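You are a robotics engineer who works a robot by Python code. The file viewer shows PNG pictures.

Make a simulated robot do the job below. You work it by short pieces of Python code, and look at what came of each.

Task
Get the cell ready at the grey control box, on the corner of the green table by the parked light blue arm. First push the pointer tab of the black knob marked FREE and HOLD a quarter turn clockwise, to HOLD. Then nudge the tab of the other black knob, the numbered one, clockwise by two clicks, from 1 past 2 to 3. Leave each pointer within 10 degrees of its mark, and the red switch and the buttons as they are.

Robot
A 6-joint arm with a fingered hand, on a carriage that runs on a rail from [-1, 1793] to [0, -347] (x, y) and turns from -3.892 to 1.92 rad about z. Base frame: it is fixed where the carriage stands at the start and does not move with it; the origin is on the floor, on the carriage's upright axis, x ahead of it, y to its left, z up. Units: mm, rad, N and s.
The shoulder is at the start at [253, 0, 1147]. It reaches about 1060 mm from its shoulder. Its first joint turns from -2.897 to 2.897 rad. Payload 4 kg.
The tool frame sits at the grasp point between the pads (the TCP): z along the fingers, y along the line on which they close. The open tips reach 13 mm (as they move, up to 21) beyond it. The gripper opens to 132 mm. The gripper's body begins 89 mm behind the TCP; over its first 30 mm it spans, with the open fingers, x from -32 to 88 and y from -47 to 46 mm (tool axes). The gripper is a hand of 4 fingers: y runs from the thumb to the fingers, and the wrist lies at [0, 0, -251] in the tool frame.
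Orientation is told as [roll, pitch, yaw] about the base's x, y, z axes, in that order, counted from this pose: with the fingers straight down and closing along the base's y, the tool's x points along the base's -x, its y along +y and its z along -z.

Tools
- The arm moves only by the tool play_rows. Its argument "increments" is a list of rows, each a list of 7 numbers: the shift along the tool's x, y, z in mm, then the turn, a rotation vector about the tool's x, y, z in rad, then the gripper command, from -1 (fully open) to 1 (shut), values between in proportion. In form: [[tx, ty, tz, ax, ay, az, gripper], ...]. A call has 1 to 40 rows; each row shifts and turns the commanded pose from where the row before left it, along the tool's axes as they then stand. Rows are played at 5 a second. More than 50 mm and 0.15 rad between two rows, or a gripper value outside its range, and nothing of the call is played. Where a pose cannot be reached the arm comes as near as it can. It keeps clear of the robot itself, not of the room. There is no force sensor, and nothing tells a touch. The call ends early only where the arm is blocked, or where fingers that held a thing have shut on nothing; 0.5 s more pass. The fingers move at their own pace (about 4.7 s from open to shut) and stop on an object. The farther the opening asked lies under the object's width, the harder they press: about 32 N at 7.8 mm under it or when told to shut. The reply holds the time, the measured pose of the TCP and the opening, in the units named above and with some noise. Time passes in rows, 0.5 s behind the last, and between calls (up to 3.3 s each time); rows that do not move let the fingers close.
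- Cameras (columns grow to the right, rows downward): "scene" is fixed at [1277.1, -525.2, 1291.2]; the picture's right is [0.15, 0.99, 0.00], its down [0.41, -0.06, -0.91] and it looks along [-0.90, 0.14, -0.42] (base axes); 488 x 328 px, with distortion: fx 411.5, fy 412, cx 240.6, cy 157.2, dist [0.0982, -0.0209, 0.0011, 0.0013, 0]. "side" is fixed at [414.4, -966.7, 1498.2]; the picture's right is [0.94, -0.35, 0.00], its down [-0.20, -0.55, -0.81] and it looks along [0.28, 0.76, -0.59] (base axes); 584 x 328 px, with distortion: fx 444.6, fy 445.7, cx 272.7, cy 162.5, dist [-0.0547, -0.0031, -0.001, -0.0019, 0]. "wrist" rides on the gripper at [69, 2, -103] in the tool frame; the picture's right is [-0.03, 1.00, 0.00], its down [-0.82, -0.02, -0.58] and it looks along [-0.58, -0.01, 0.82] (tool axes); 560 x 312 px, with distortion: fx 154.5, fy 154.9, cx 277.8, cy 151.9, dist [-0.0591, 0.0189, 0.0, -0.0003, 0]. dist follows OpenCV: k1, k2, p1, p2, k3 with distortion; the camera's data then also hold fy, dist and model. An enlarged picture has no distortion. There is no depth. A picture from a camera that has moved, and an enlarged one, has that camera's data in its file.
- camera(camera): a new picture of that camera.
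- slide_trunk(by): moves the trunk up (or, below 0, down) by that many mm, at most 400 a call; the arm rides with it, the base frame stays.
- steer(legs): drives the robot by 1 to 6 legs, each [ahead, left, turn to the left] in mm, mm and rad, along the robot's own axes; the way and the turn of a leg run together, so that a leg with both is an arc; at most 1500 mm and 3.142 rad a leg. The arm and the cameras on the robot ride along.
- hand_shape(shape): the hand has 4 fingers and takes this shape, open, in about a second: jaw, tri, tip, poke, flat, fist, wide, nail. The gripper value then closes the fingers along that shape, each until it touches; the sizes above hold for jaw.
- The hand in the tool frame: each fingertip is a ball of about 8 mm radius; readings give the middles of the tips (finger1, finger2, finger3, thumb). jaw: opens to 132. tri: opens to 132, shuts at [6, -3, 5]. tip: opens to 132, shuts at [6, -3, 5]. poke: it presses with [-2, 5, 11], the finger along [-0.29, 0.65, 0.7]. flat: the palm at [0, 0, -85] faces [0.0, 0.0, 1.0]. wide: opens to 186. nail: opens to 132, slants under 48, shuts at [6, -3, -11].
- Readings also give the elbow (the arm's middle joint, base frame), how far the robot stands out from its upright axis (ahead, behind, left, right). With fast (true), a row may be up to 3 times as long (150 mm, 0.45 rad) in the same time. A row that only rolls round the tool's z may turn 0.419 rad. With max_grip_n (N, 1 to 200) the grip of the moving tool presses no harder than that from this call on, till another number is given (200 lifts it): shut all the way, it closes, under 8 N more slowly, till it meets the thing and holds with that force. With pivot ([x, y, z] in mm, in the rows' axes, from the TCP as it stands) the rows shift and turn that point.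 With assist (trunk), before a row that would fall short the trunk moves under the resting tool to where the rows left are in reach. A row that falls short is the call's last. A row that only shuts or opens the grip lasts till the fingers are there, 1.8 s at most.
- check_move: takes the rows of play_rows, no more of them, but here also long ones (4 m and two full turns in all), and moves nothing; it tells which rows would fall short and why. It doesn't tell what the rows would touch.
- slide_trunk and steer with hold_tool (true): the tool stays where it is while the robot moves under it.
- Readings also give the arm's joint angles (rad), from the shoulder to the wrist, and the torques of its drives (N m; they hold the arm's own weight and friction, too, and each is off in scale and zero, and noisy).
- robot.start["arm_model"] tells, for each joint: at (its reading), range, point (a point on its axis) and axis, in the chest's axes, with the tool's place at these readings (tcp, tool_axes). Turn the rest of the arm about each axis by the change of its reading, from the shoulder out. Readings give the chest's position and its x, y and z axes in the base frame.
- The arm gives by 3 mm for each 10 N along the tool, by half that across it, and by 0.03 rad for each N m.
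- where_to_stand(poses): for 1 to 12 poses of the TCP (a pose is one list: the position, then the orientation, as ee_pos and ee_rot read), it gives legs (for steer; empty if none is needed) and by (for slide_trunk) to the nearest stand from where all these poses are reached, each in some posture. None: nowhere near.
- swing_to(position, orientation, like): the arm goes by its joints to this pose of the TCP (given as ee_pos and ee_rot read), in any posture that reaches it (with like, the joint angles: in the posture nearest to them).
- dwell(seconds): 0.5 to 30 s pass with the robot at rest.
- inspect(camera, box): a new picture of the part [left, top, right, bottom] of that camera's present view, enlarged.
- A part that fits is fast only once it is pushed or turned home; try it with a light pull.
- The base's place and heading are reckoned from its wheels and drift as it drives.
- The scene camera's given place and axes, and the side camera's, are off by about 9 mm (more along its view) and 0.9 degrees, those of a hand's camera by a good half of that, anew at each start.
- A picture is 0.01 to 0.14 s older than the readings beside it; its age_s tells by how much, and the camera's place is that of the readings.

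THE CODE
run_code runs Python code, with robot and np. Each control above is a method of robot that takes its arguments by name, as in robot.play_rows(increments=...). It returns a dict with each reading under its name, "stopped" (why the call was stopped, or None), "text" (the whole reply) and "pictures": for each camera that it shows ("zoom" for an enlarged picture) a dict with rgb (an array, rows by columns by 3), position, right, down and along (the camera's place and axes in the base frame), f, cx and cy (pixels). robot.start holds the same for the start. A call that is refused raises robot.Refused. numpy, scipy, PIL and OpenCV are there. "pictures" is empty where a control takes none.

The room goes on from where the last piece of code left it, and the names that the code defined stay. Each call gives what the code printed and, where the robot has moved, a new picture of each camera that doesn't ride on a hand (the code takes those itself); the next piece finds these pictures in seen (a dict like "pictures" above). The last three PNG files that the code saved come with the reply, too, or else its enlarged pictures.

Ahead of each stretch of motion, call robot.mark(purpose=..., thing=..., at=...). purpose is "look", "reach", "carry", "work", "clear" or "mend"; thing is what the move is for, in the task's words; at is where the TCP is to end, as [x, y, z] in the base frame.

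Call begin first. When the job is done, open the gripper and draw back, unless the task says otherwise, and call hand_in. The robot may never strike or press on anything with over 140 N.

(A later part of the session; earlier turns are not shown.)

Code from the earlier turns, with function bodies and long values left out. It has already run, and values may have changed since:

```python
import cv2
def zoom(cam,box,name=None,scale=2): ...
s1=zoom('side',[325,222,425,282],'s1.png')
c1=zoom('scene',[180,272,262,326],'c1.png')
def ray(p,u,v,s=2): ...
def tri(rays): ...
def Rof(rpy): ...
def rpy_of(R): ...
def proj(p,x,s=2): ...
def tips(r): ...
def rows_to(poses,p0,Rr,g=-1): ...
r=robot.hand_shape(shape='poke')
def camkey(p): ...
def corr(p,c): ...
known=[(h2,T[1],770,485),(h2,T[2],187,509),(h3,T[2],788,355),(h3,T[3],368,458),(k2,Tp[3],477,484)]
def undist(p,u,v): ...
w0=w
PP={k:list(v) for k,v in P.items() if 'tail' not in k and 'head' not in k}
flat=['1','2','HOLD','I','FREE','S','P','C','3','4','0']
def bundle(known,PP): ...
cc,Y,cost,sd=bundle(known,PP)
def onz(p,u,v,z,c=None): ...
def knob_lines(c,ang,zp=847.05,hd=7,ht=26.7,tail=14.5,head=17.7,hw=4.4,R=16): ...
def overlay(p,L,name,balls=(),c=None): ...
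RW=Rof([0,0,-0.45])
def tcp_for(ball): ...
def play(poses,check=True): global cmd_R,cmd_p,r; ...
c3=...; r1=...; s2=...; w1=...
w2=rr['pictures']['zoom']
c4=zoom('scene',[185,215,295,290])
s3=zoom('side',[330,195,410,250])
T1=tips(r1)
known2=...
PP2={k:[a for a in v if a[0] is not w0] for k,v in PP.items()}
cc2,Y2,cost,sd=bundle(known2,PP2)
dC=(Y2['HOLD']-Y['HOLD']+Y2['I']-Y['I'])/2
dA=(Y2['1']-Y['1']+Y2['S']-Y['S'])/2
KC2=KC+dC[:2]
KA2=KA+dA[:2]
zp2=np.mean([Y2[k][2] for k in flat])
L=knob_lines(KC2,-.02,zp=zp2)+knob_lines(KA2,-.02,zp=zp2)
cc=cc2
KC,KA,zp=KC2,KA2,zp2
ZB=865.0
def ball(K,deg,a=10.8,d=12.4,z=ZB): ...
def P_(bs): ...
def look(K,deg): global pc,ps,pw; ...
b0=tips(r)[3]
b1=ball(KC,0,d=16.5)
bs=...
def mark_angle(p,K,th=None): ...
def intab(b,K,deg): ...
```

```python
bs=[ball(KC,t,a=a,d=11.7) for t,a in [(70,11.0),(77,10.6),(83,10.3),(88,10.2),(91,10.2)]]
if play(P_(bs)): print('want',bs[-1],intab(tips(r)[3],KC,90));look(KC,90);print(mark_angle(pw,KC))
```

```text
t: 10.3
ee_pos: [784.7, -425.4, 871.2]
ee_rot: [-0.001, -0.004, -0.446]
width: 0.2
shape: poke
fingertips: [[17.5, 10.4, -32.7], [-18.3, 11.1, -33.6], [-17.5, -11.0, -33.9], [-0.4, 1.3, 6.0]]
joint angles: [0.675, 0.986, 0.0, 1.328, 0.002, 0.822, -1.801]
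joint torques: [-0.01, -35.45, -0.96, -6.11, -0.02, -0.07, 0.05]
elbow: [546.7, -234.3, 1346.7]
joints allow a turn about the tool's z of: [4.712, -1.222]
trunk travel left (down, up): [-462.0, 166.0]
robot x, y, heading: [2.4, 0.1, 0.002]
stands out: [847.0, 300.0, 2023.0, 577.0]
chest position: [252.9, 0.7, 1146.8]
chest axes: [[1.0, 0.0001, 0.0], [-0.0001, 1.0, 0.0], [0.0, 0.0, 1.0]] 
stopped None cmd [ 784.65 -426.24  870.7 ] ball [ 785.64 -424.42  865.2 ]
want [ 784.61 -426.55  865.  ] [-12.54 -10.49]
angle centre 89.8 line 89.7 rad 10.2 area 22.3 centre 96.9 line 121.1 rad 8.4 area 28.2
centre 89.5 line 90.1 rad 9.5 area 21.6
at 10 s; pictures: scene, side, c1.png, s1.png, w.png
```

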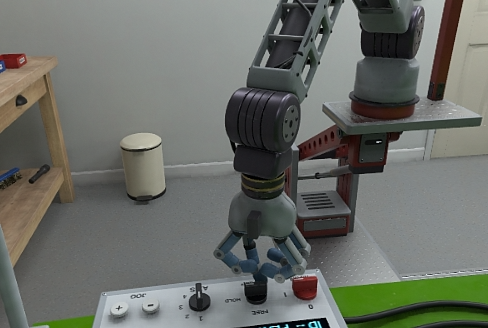

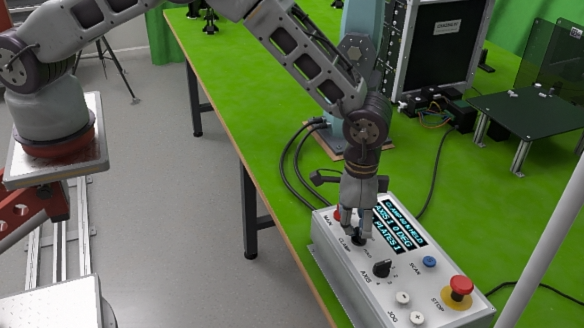

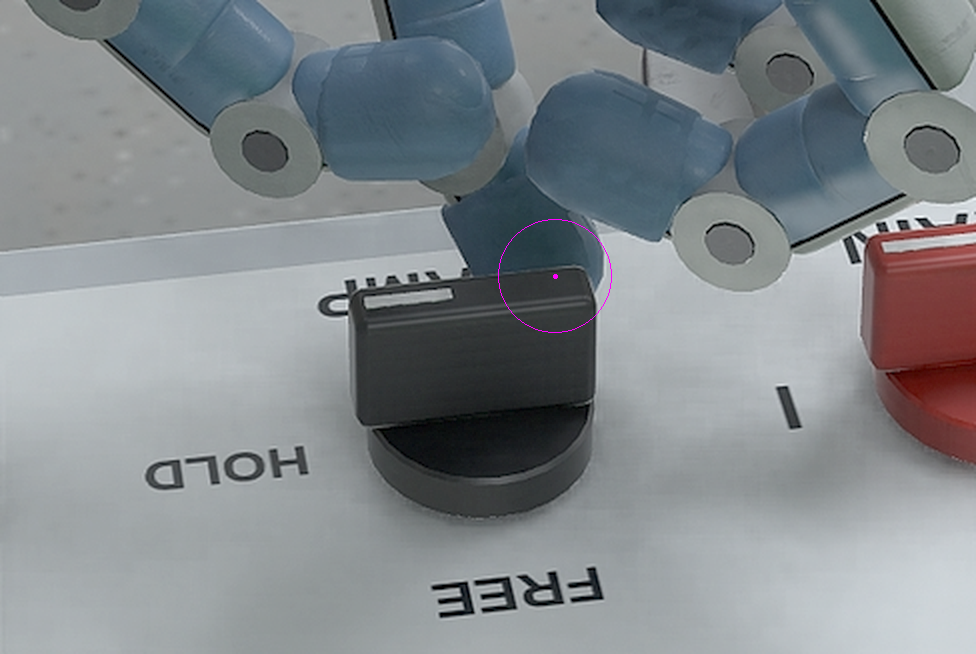

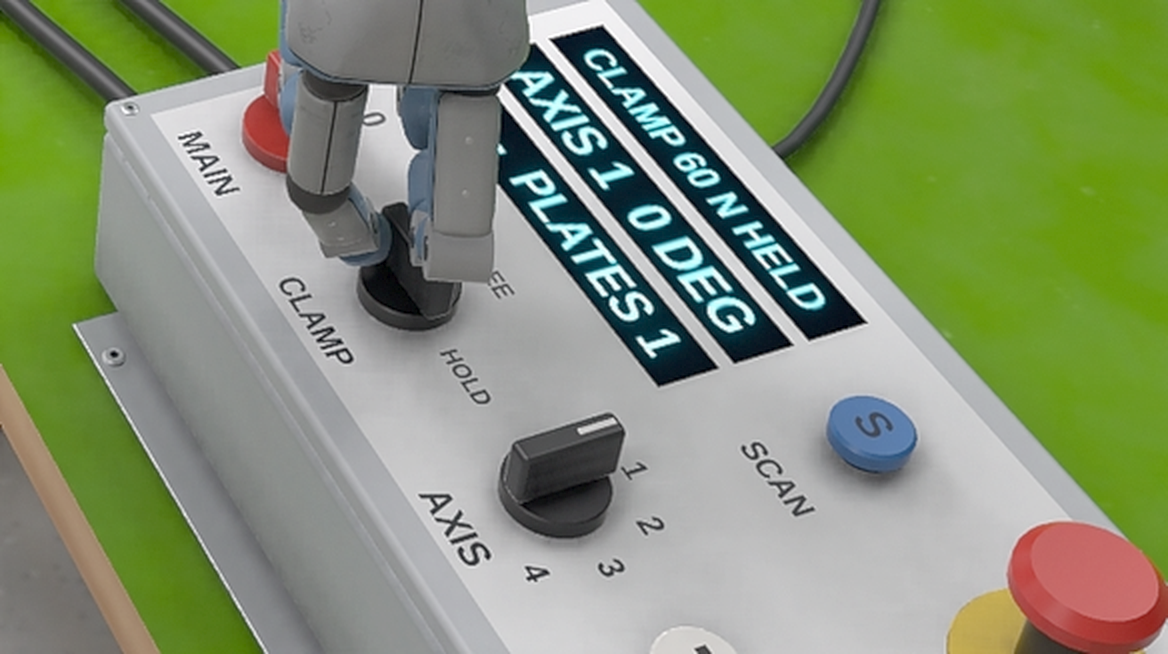

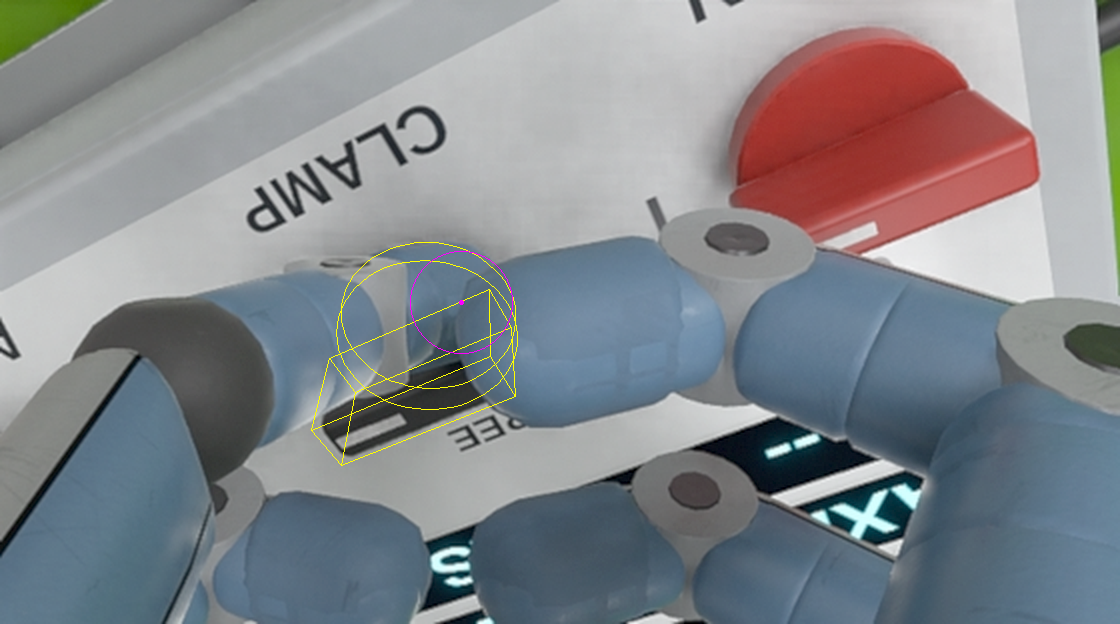

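```python
b1=ball(KA,0,a=10.5,d=17)
go=[np.array(x,float) for x in [(781,-427.3,866),(777,-431,875),(775,-446,885),(775,-474,890),(778,-503,891),(781.5,-525,890.5),(784,-536.5,885),(785.4,-539.3,875)]]+[np.r_[b1[:2],867]]
robot.mark(purpose='reach',thing='tab of the numbered black knob',at=[float(x) for x in tcp_for(go[-1])])
ok=play(P_(go))
pz=robot.inspect(camera='scene',box=[175,255,285,325])['pictures']['zoom']
aC,aA=mark_angle(pz,KC),mark_angle(pz,KA);print('clamp',aC,'axis',aA, intab(tips(r)[3],KA,0))
if ok and not r['stopped'] and np.linalg.norm(tips(r)[3]-go[-1])<3.5 and aC and abs(float(aC.split()[3])-90)<5:
    bs=[ball(KA,0,a=10.5,d=14.5),ball(KA,0,a=10.5,d=12.2)]+[ball(KA,t,a=10.3,d=11.9) for t in np.arange(7.5,76,7.5)]
    robot.mark(purpose='work',thing='tab of the numbered black knob',at=[float(x) for x in tcp_for(ball(KA,90,a=10.2,d=11.7))])
    if play(P_(bs)): print('want',bs[-1]);look(KA,75);print(mark_angle(pw,KA))
```

```text
t: 12.6
ee_pos: [786.9, -539.2, 874.3]
ee_rot: [-0.001, -0.004, -0.446]
width: 0.2
shape: poke
fingertips: [[17.5, 10.4, -32.7], [-18.3, 11.1, -33.6], [-17.5, -11.0, -33.9], [2.0, 0.5, 6.6]]
joint angles: [0.791, 1.182, 0.0, 0.892, 0.002, 1.065, -1.918]
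joint torques: [-0.01, -39.39, -0.45, -7.42, -0.03, -0.04, 0.03]
elbow: [538.6, -291.2, 1271.3]
joints allow a turn about the tool's z of: [4.887, -1.047]
trunk travel left (down, up): [-462.0, 166.0]
robot x, y, heading: [2.4, 0.1, 0.002]
stands out: [846.0, 300.0, 2023.0, 615.0]
chest position: [252.9, 0.6, 1146.9]
chest axes: [[1.0, 0.0, 0.0], [0.0, 1.0, 0.0], [0.0, 0.0, 1.0]] 
stopped None cmd [ 785.74 -538.76  872.7 ] ball [ 785.33 -537.9   867.69]
clamp centre 90.1 line 90.0 rad 10.2 area 25.6 axis centre 0.2 line 0.6 rad 10.2 area 22.0 [-10.87 -15.83]
t: 15.4
ee_pos: [782.4, -513.9, 869.2]
ee_rot: [-0.001, -0.004, -0.446]
width: 0.2
shape: poke
fingertips: [[17.5, 10.4, -32.7], [-18.3, 11.1, -33.6], [-17.5, -11.0, -33.9], [0.6, 1.7, 4.3]]
joint angles: [0.771, 1.124, 0.0, 1.026, 0.002, 0.988, -1.897]
joint torques: [-0.45, -38.22, -0.32, -7.58, 0.28, 0.11, 0.04]
elbow: [539.6, -277.3, 1295.6]
joints allow a turn about the tool's z of: [4.887, -1.047]
trunk travel left (down, up): [-462.0, 166.0]
robot x, y, heading: [2.4, 0.2, 0.002]
stands out: [843.0, 300.0, 2023.0, 591.0]
chest position: [252.9, 0.7, 1146.8]
chest axes: [[1.0, 0.0003, 0.0], [-0.0003, 1.0, 0.0], [0.0, 0.0, 1.0]] 
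stopped None cmd [ 782.08 -514.89  870.7 ] ball [ 782.61 -512.12  864.9 ]
want [ 782.04 -515.2   865.  ]
angle centre 85.8 line 85.9 rad 9.9 area 21.7 None
centre 80.4 line 86.1 rad 8.2 area 24.0
at 16 s; pictures: scene, side, c1.png, s1.png, w.png
```

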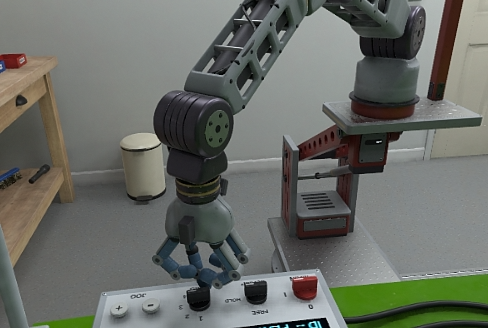

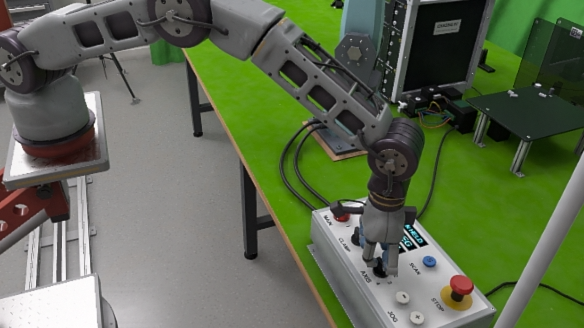

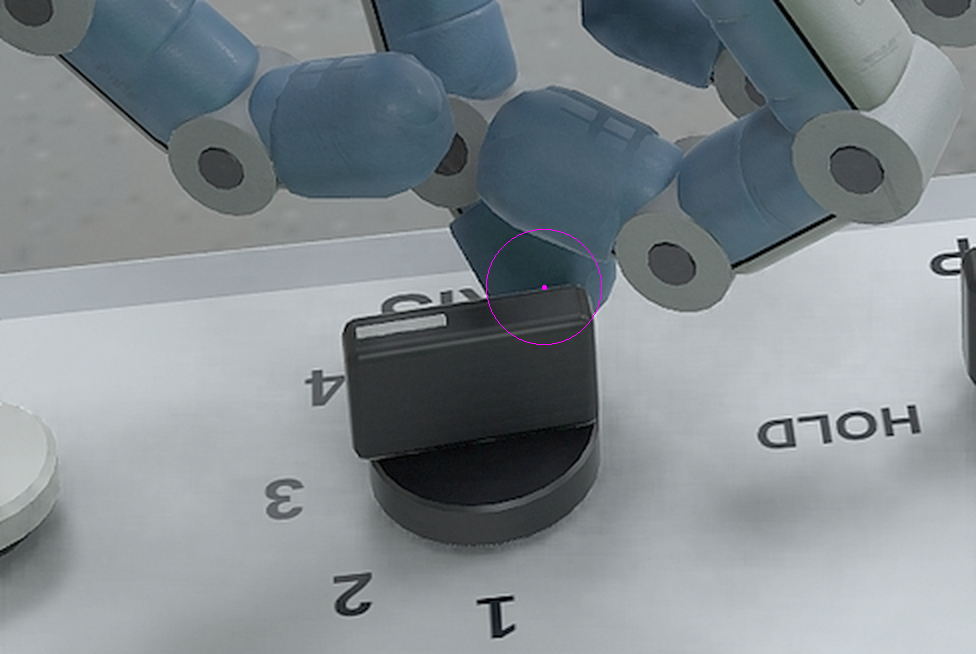

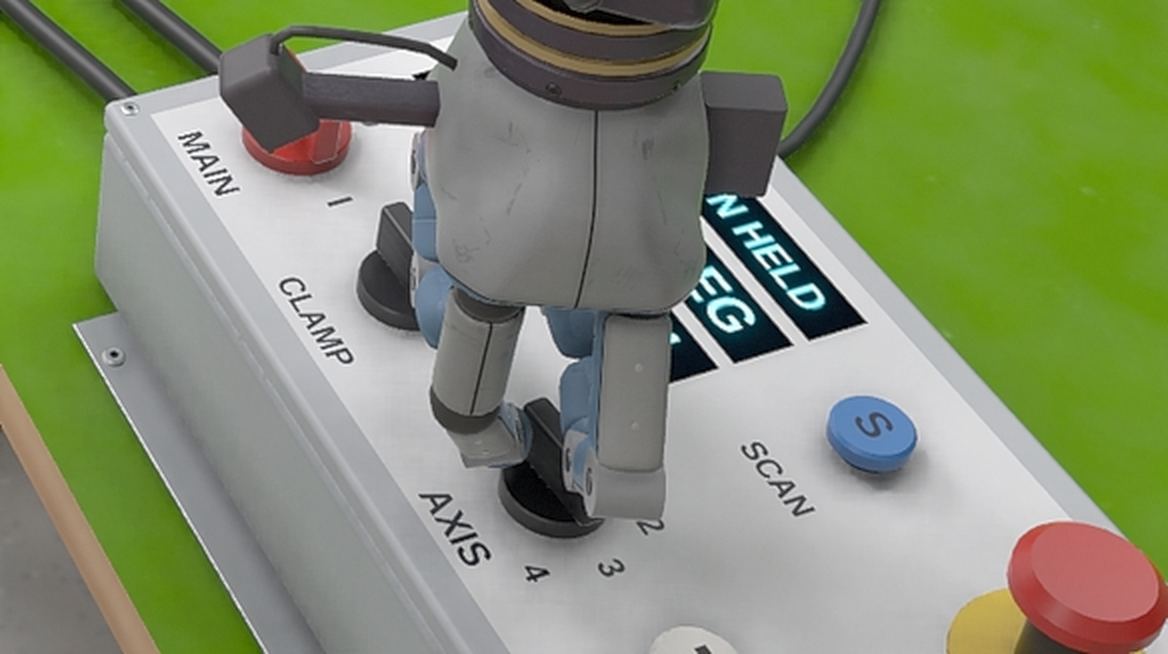

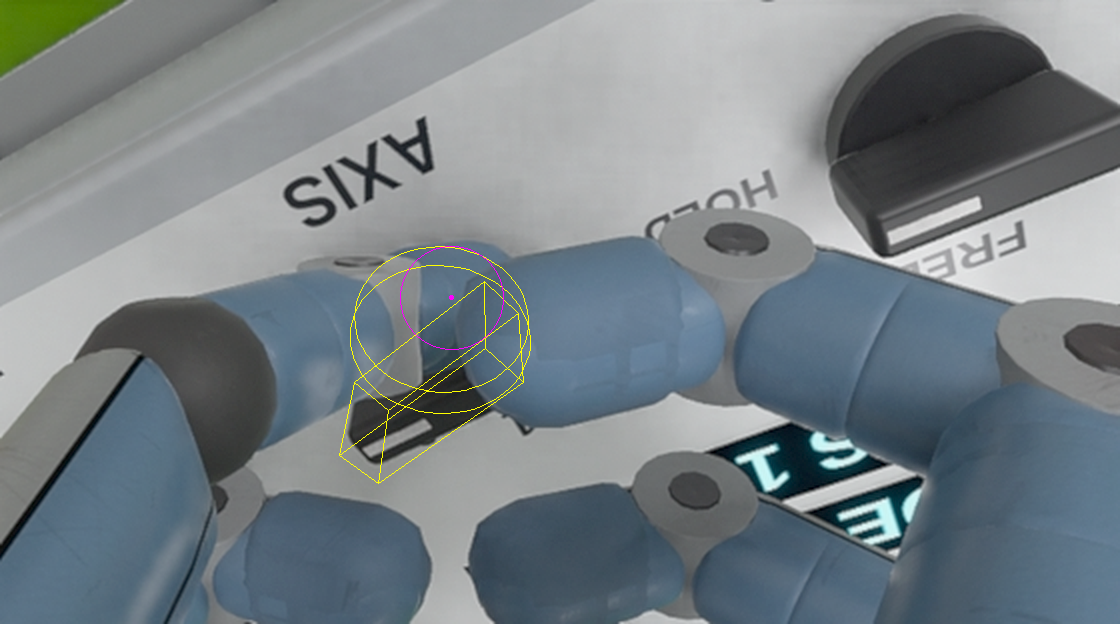

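```python
go=[np.array(x,float) for x in [(779,-516.5,865.5),(774.5,-517.5,871),(768,-517.5,884),(757,-516,904),(740,-513,928),(719,-509,951),(698,-505,970),(682,-502,982),(674,-500.5,987)]]
robot.mark(purpose='clear',thing='grey control box',at=[float(x) for x in tcp_for(go[-1])])
if play(P_(go)):
    r=robot.hand_shape(shape='jaw');print(r['width'],r['ee_pos'])
    f1=zoom('scene',[175,262,325,328],'c1.png');f2=zoom('side',[290,180,510,328],'s0.png');f3=zoom('side',[325,222,425,292],'s1.png')
    f4=zoom('scene',[180,266,275,326])
    for p in (f3,f4): print('clamp',mark_angle(p,KC),'| axis',mark_angle(p,KA))
    for k,K in (('HOLD',KC),('2',KA),('3',KA),('4',KA)): v=Y2[k][:2]-K;print(k,-np.degrees(np.arctan2(v[1],v[0])))
```

```text
t: 17.9
ee_pos: [673.3, -500.7, 992.7]
ee_rot: [-0.001, -0.005, -0.446]
width: 0.2
shape: poke
fingertips: [[17.5, 10.4, -32.7], [-18.3, 11.1, -33.6], [-17.5, -11.0, -33.9], [-0.5, 1.7, 5.1]]
joint angles: [0.873, 0.759, 0.0, 1.422, 0.003, 0.956, -2.0]
joint torques: [0.51, -31.79, -0.6, -7.84, -0.21, 0.13, 0.12]
elbow: [457.8, -246.7, 1426.3]
joints allow a turn about the tool's z of: [4.887, -0.873]
trunk travel left (down, up): [-462.0, 166.0]
robot x, y, heading: [2.4, 0.1, 0.002]
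stands out: [734.0, 300.0, 2023.0, 577.0]
chest position: [253.0, 0.6, 1146.8]
chest axes: [[1.0, 0.0, 0.0], [0.0, 1.0, 0.0], [0.0, 0.0, 1.0]] 
stopped None cmd [ 674.04 -500.19  992.7 ] ball [ 674.51 -499.4   987.6 ]
126.6 [673.7, -500.7, 992.6]
3.29 times; it has an f, cx and cy of its own {'position': array([1277.1, -525.2, 1291.2]), 'right': array([0.15, 0.99, 0.  ]), 'down': array([ 0.41, -0.06, -0.91]), 'along': array([-0.9 ,  0.14, -0.42]), 'f': 1352.4, 'cx': 213.8, 'cy': -227.9, 'age_s': 0.044} (327, 488, 3)
2.15 times; it has an f, cx and cy of its own {'position': array([ 414.4, -966.7, 1498.2]), 'right': array([ 0.94, -0.35,  0.  ]), 'down': array([-0.2 , -0.55, -0.81]), 'along': array([ 0.28,  0.76, -0.59]), 'f': 953.8, 'cx': 11.1, 'cy': -37.6, 'age_s': 0.02} (327, 584, 3)
4.58 times; it has an f, cx and cy of its own {'position': array([ 414.4, -966.7, 1498.2]), 'right': array([ 0.94, -0.35,  0.  ]), 'down': array([-0.2 , -0.55, -0.81]), 'along': array([ 0.28,  0.76, -0.59]), 'f': 2034.4, 'cx': -181.6, 'cy': -272.4, 'age_s': 0.02} (327, 584, 3)
5.18 times; it has an f, cx and cy of its own {'position': array([1277.1, -525.2, 1291.2]), 'right': array([0.15, 0.99, 0.  ]), 'down': array([ 0.41, -0.06, -0.91]), 'along': array([-0.9 ,  0.14, -0.42]), 'f': 2130.8, 'cx': 311.2, 'cy': -544.4, 'age_s': 0.044} (327, 488, 3)
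clamp centre 90.8 line 89.8 rad 10.0 area 28.4 | axis centre 86.1 line 85.7 rad 10.0 area 27.5
clamp centre 89.8 line 89.7 rad 10.2 area 25.2 | axis centre 85.8 line 85.6 rad 9.9 area 25.4
HOLD 90.13242292149374
2 41.78186744085532
3 87.08281964075637
4 131.44107946914897
at 19 s; pictures: scene, side, c1.png, s0.png, s1.png
```

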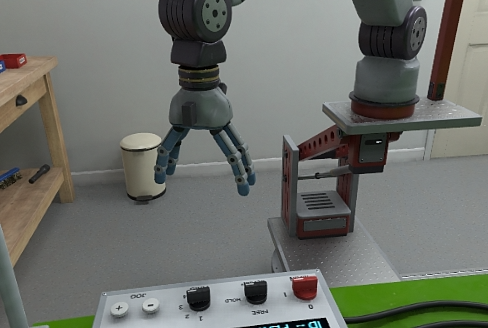

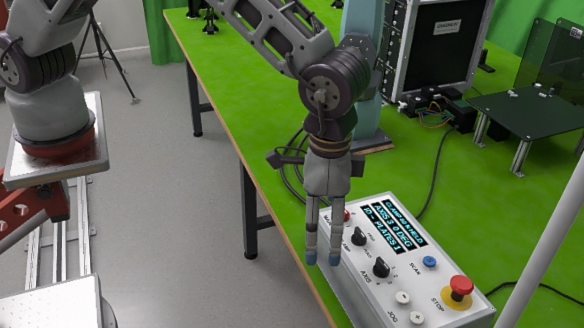

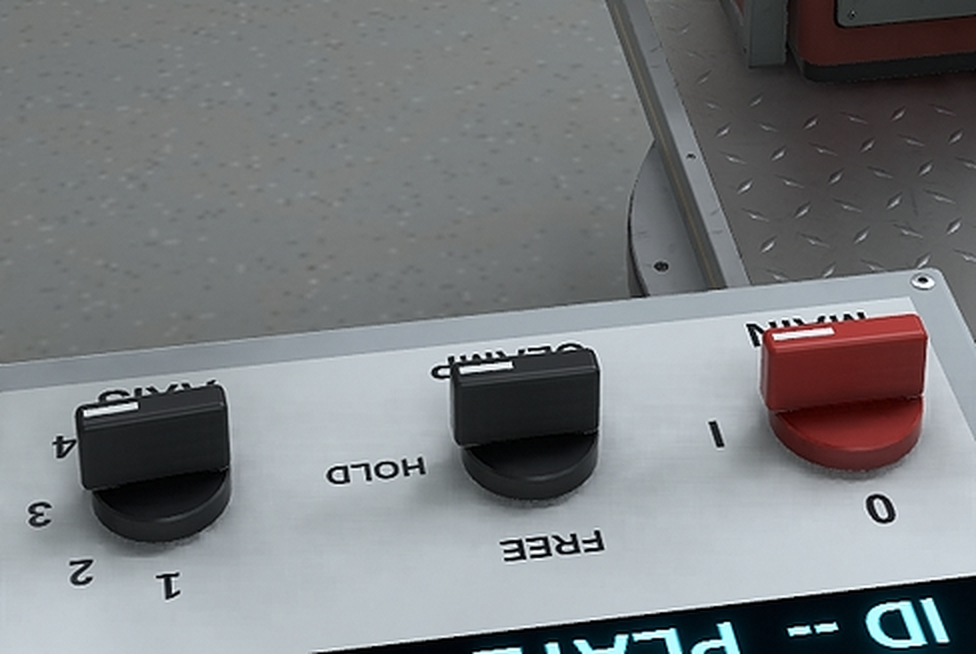

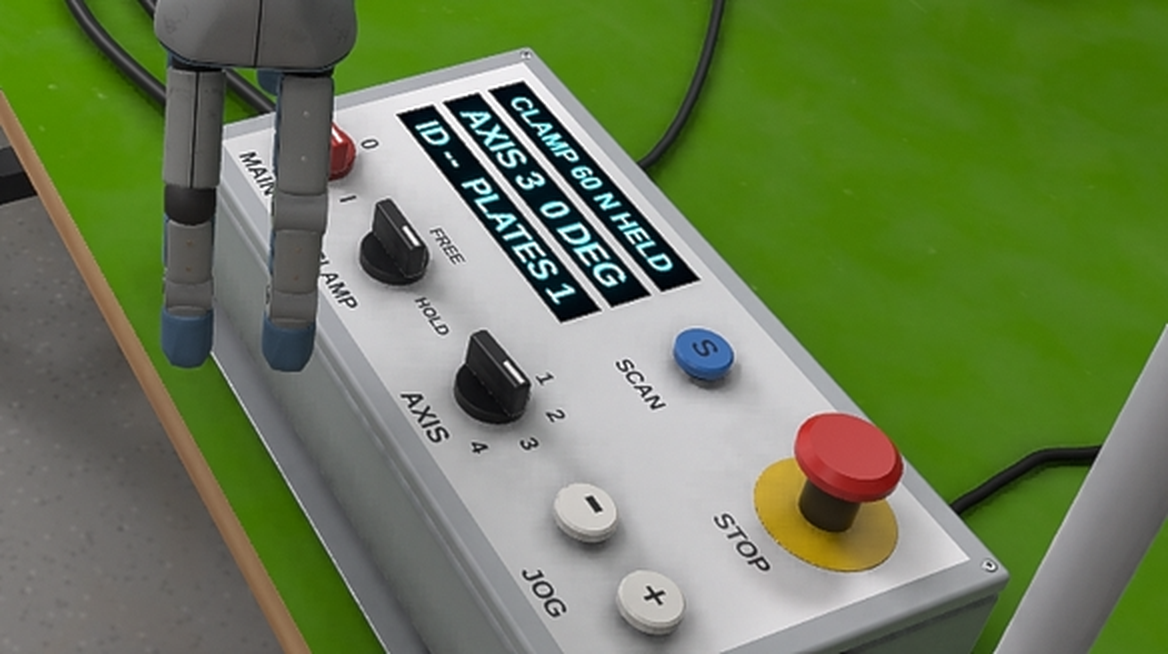

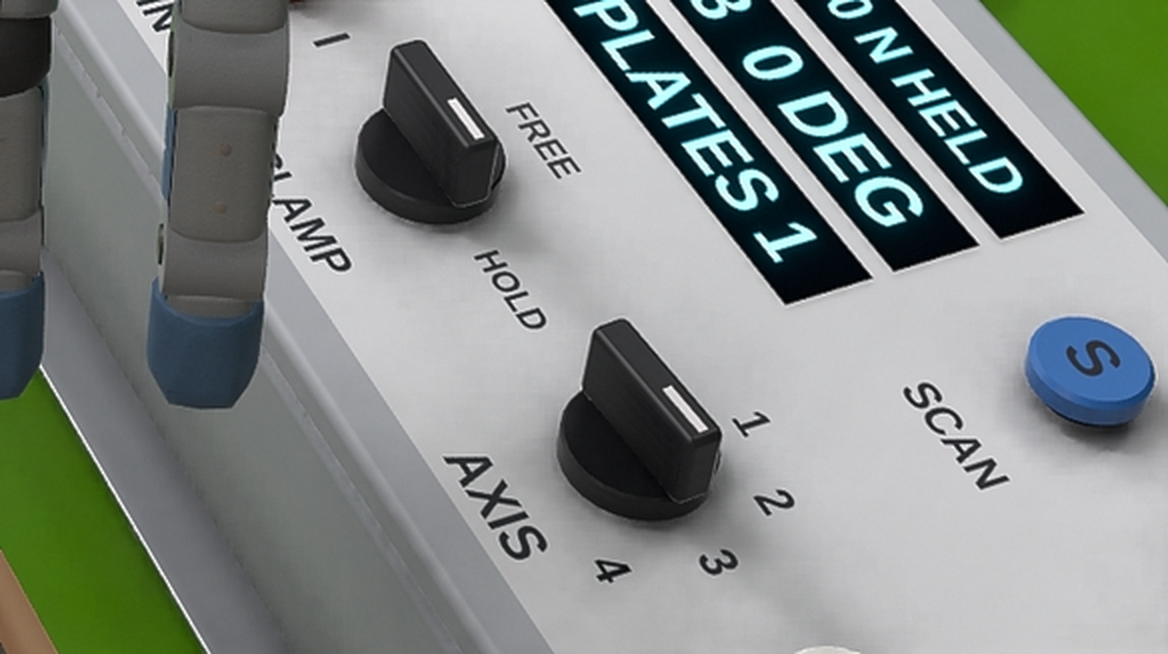

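Request:
hand_in()

```text
Handed in.
```

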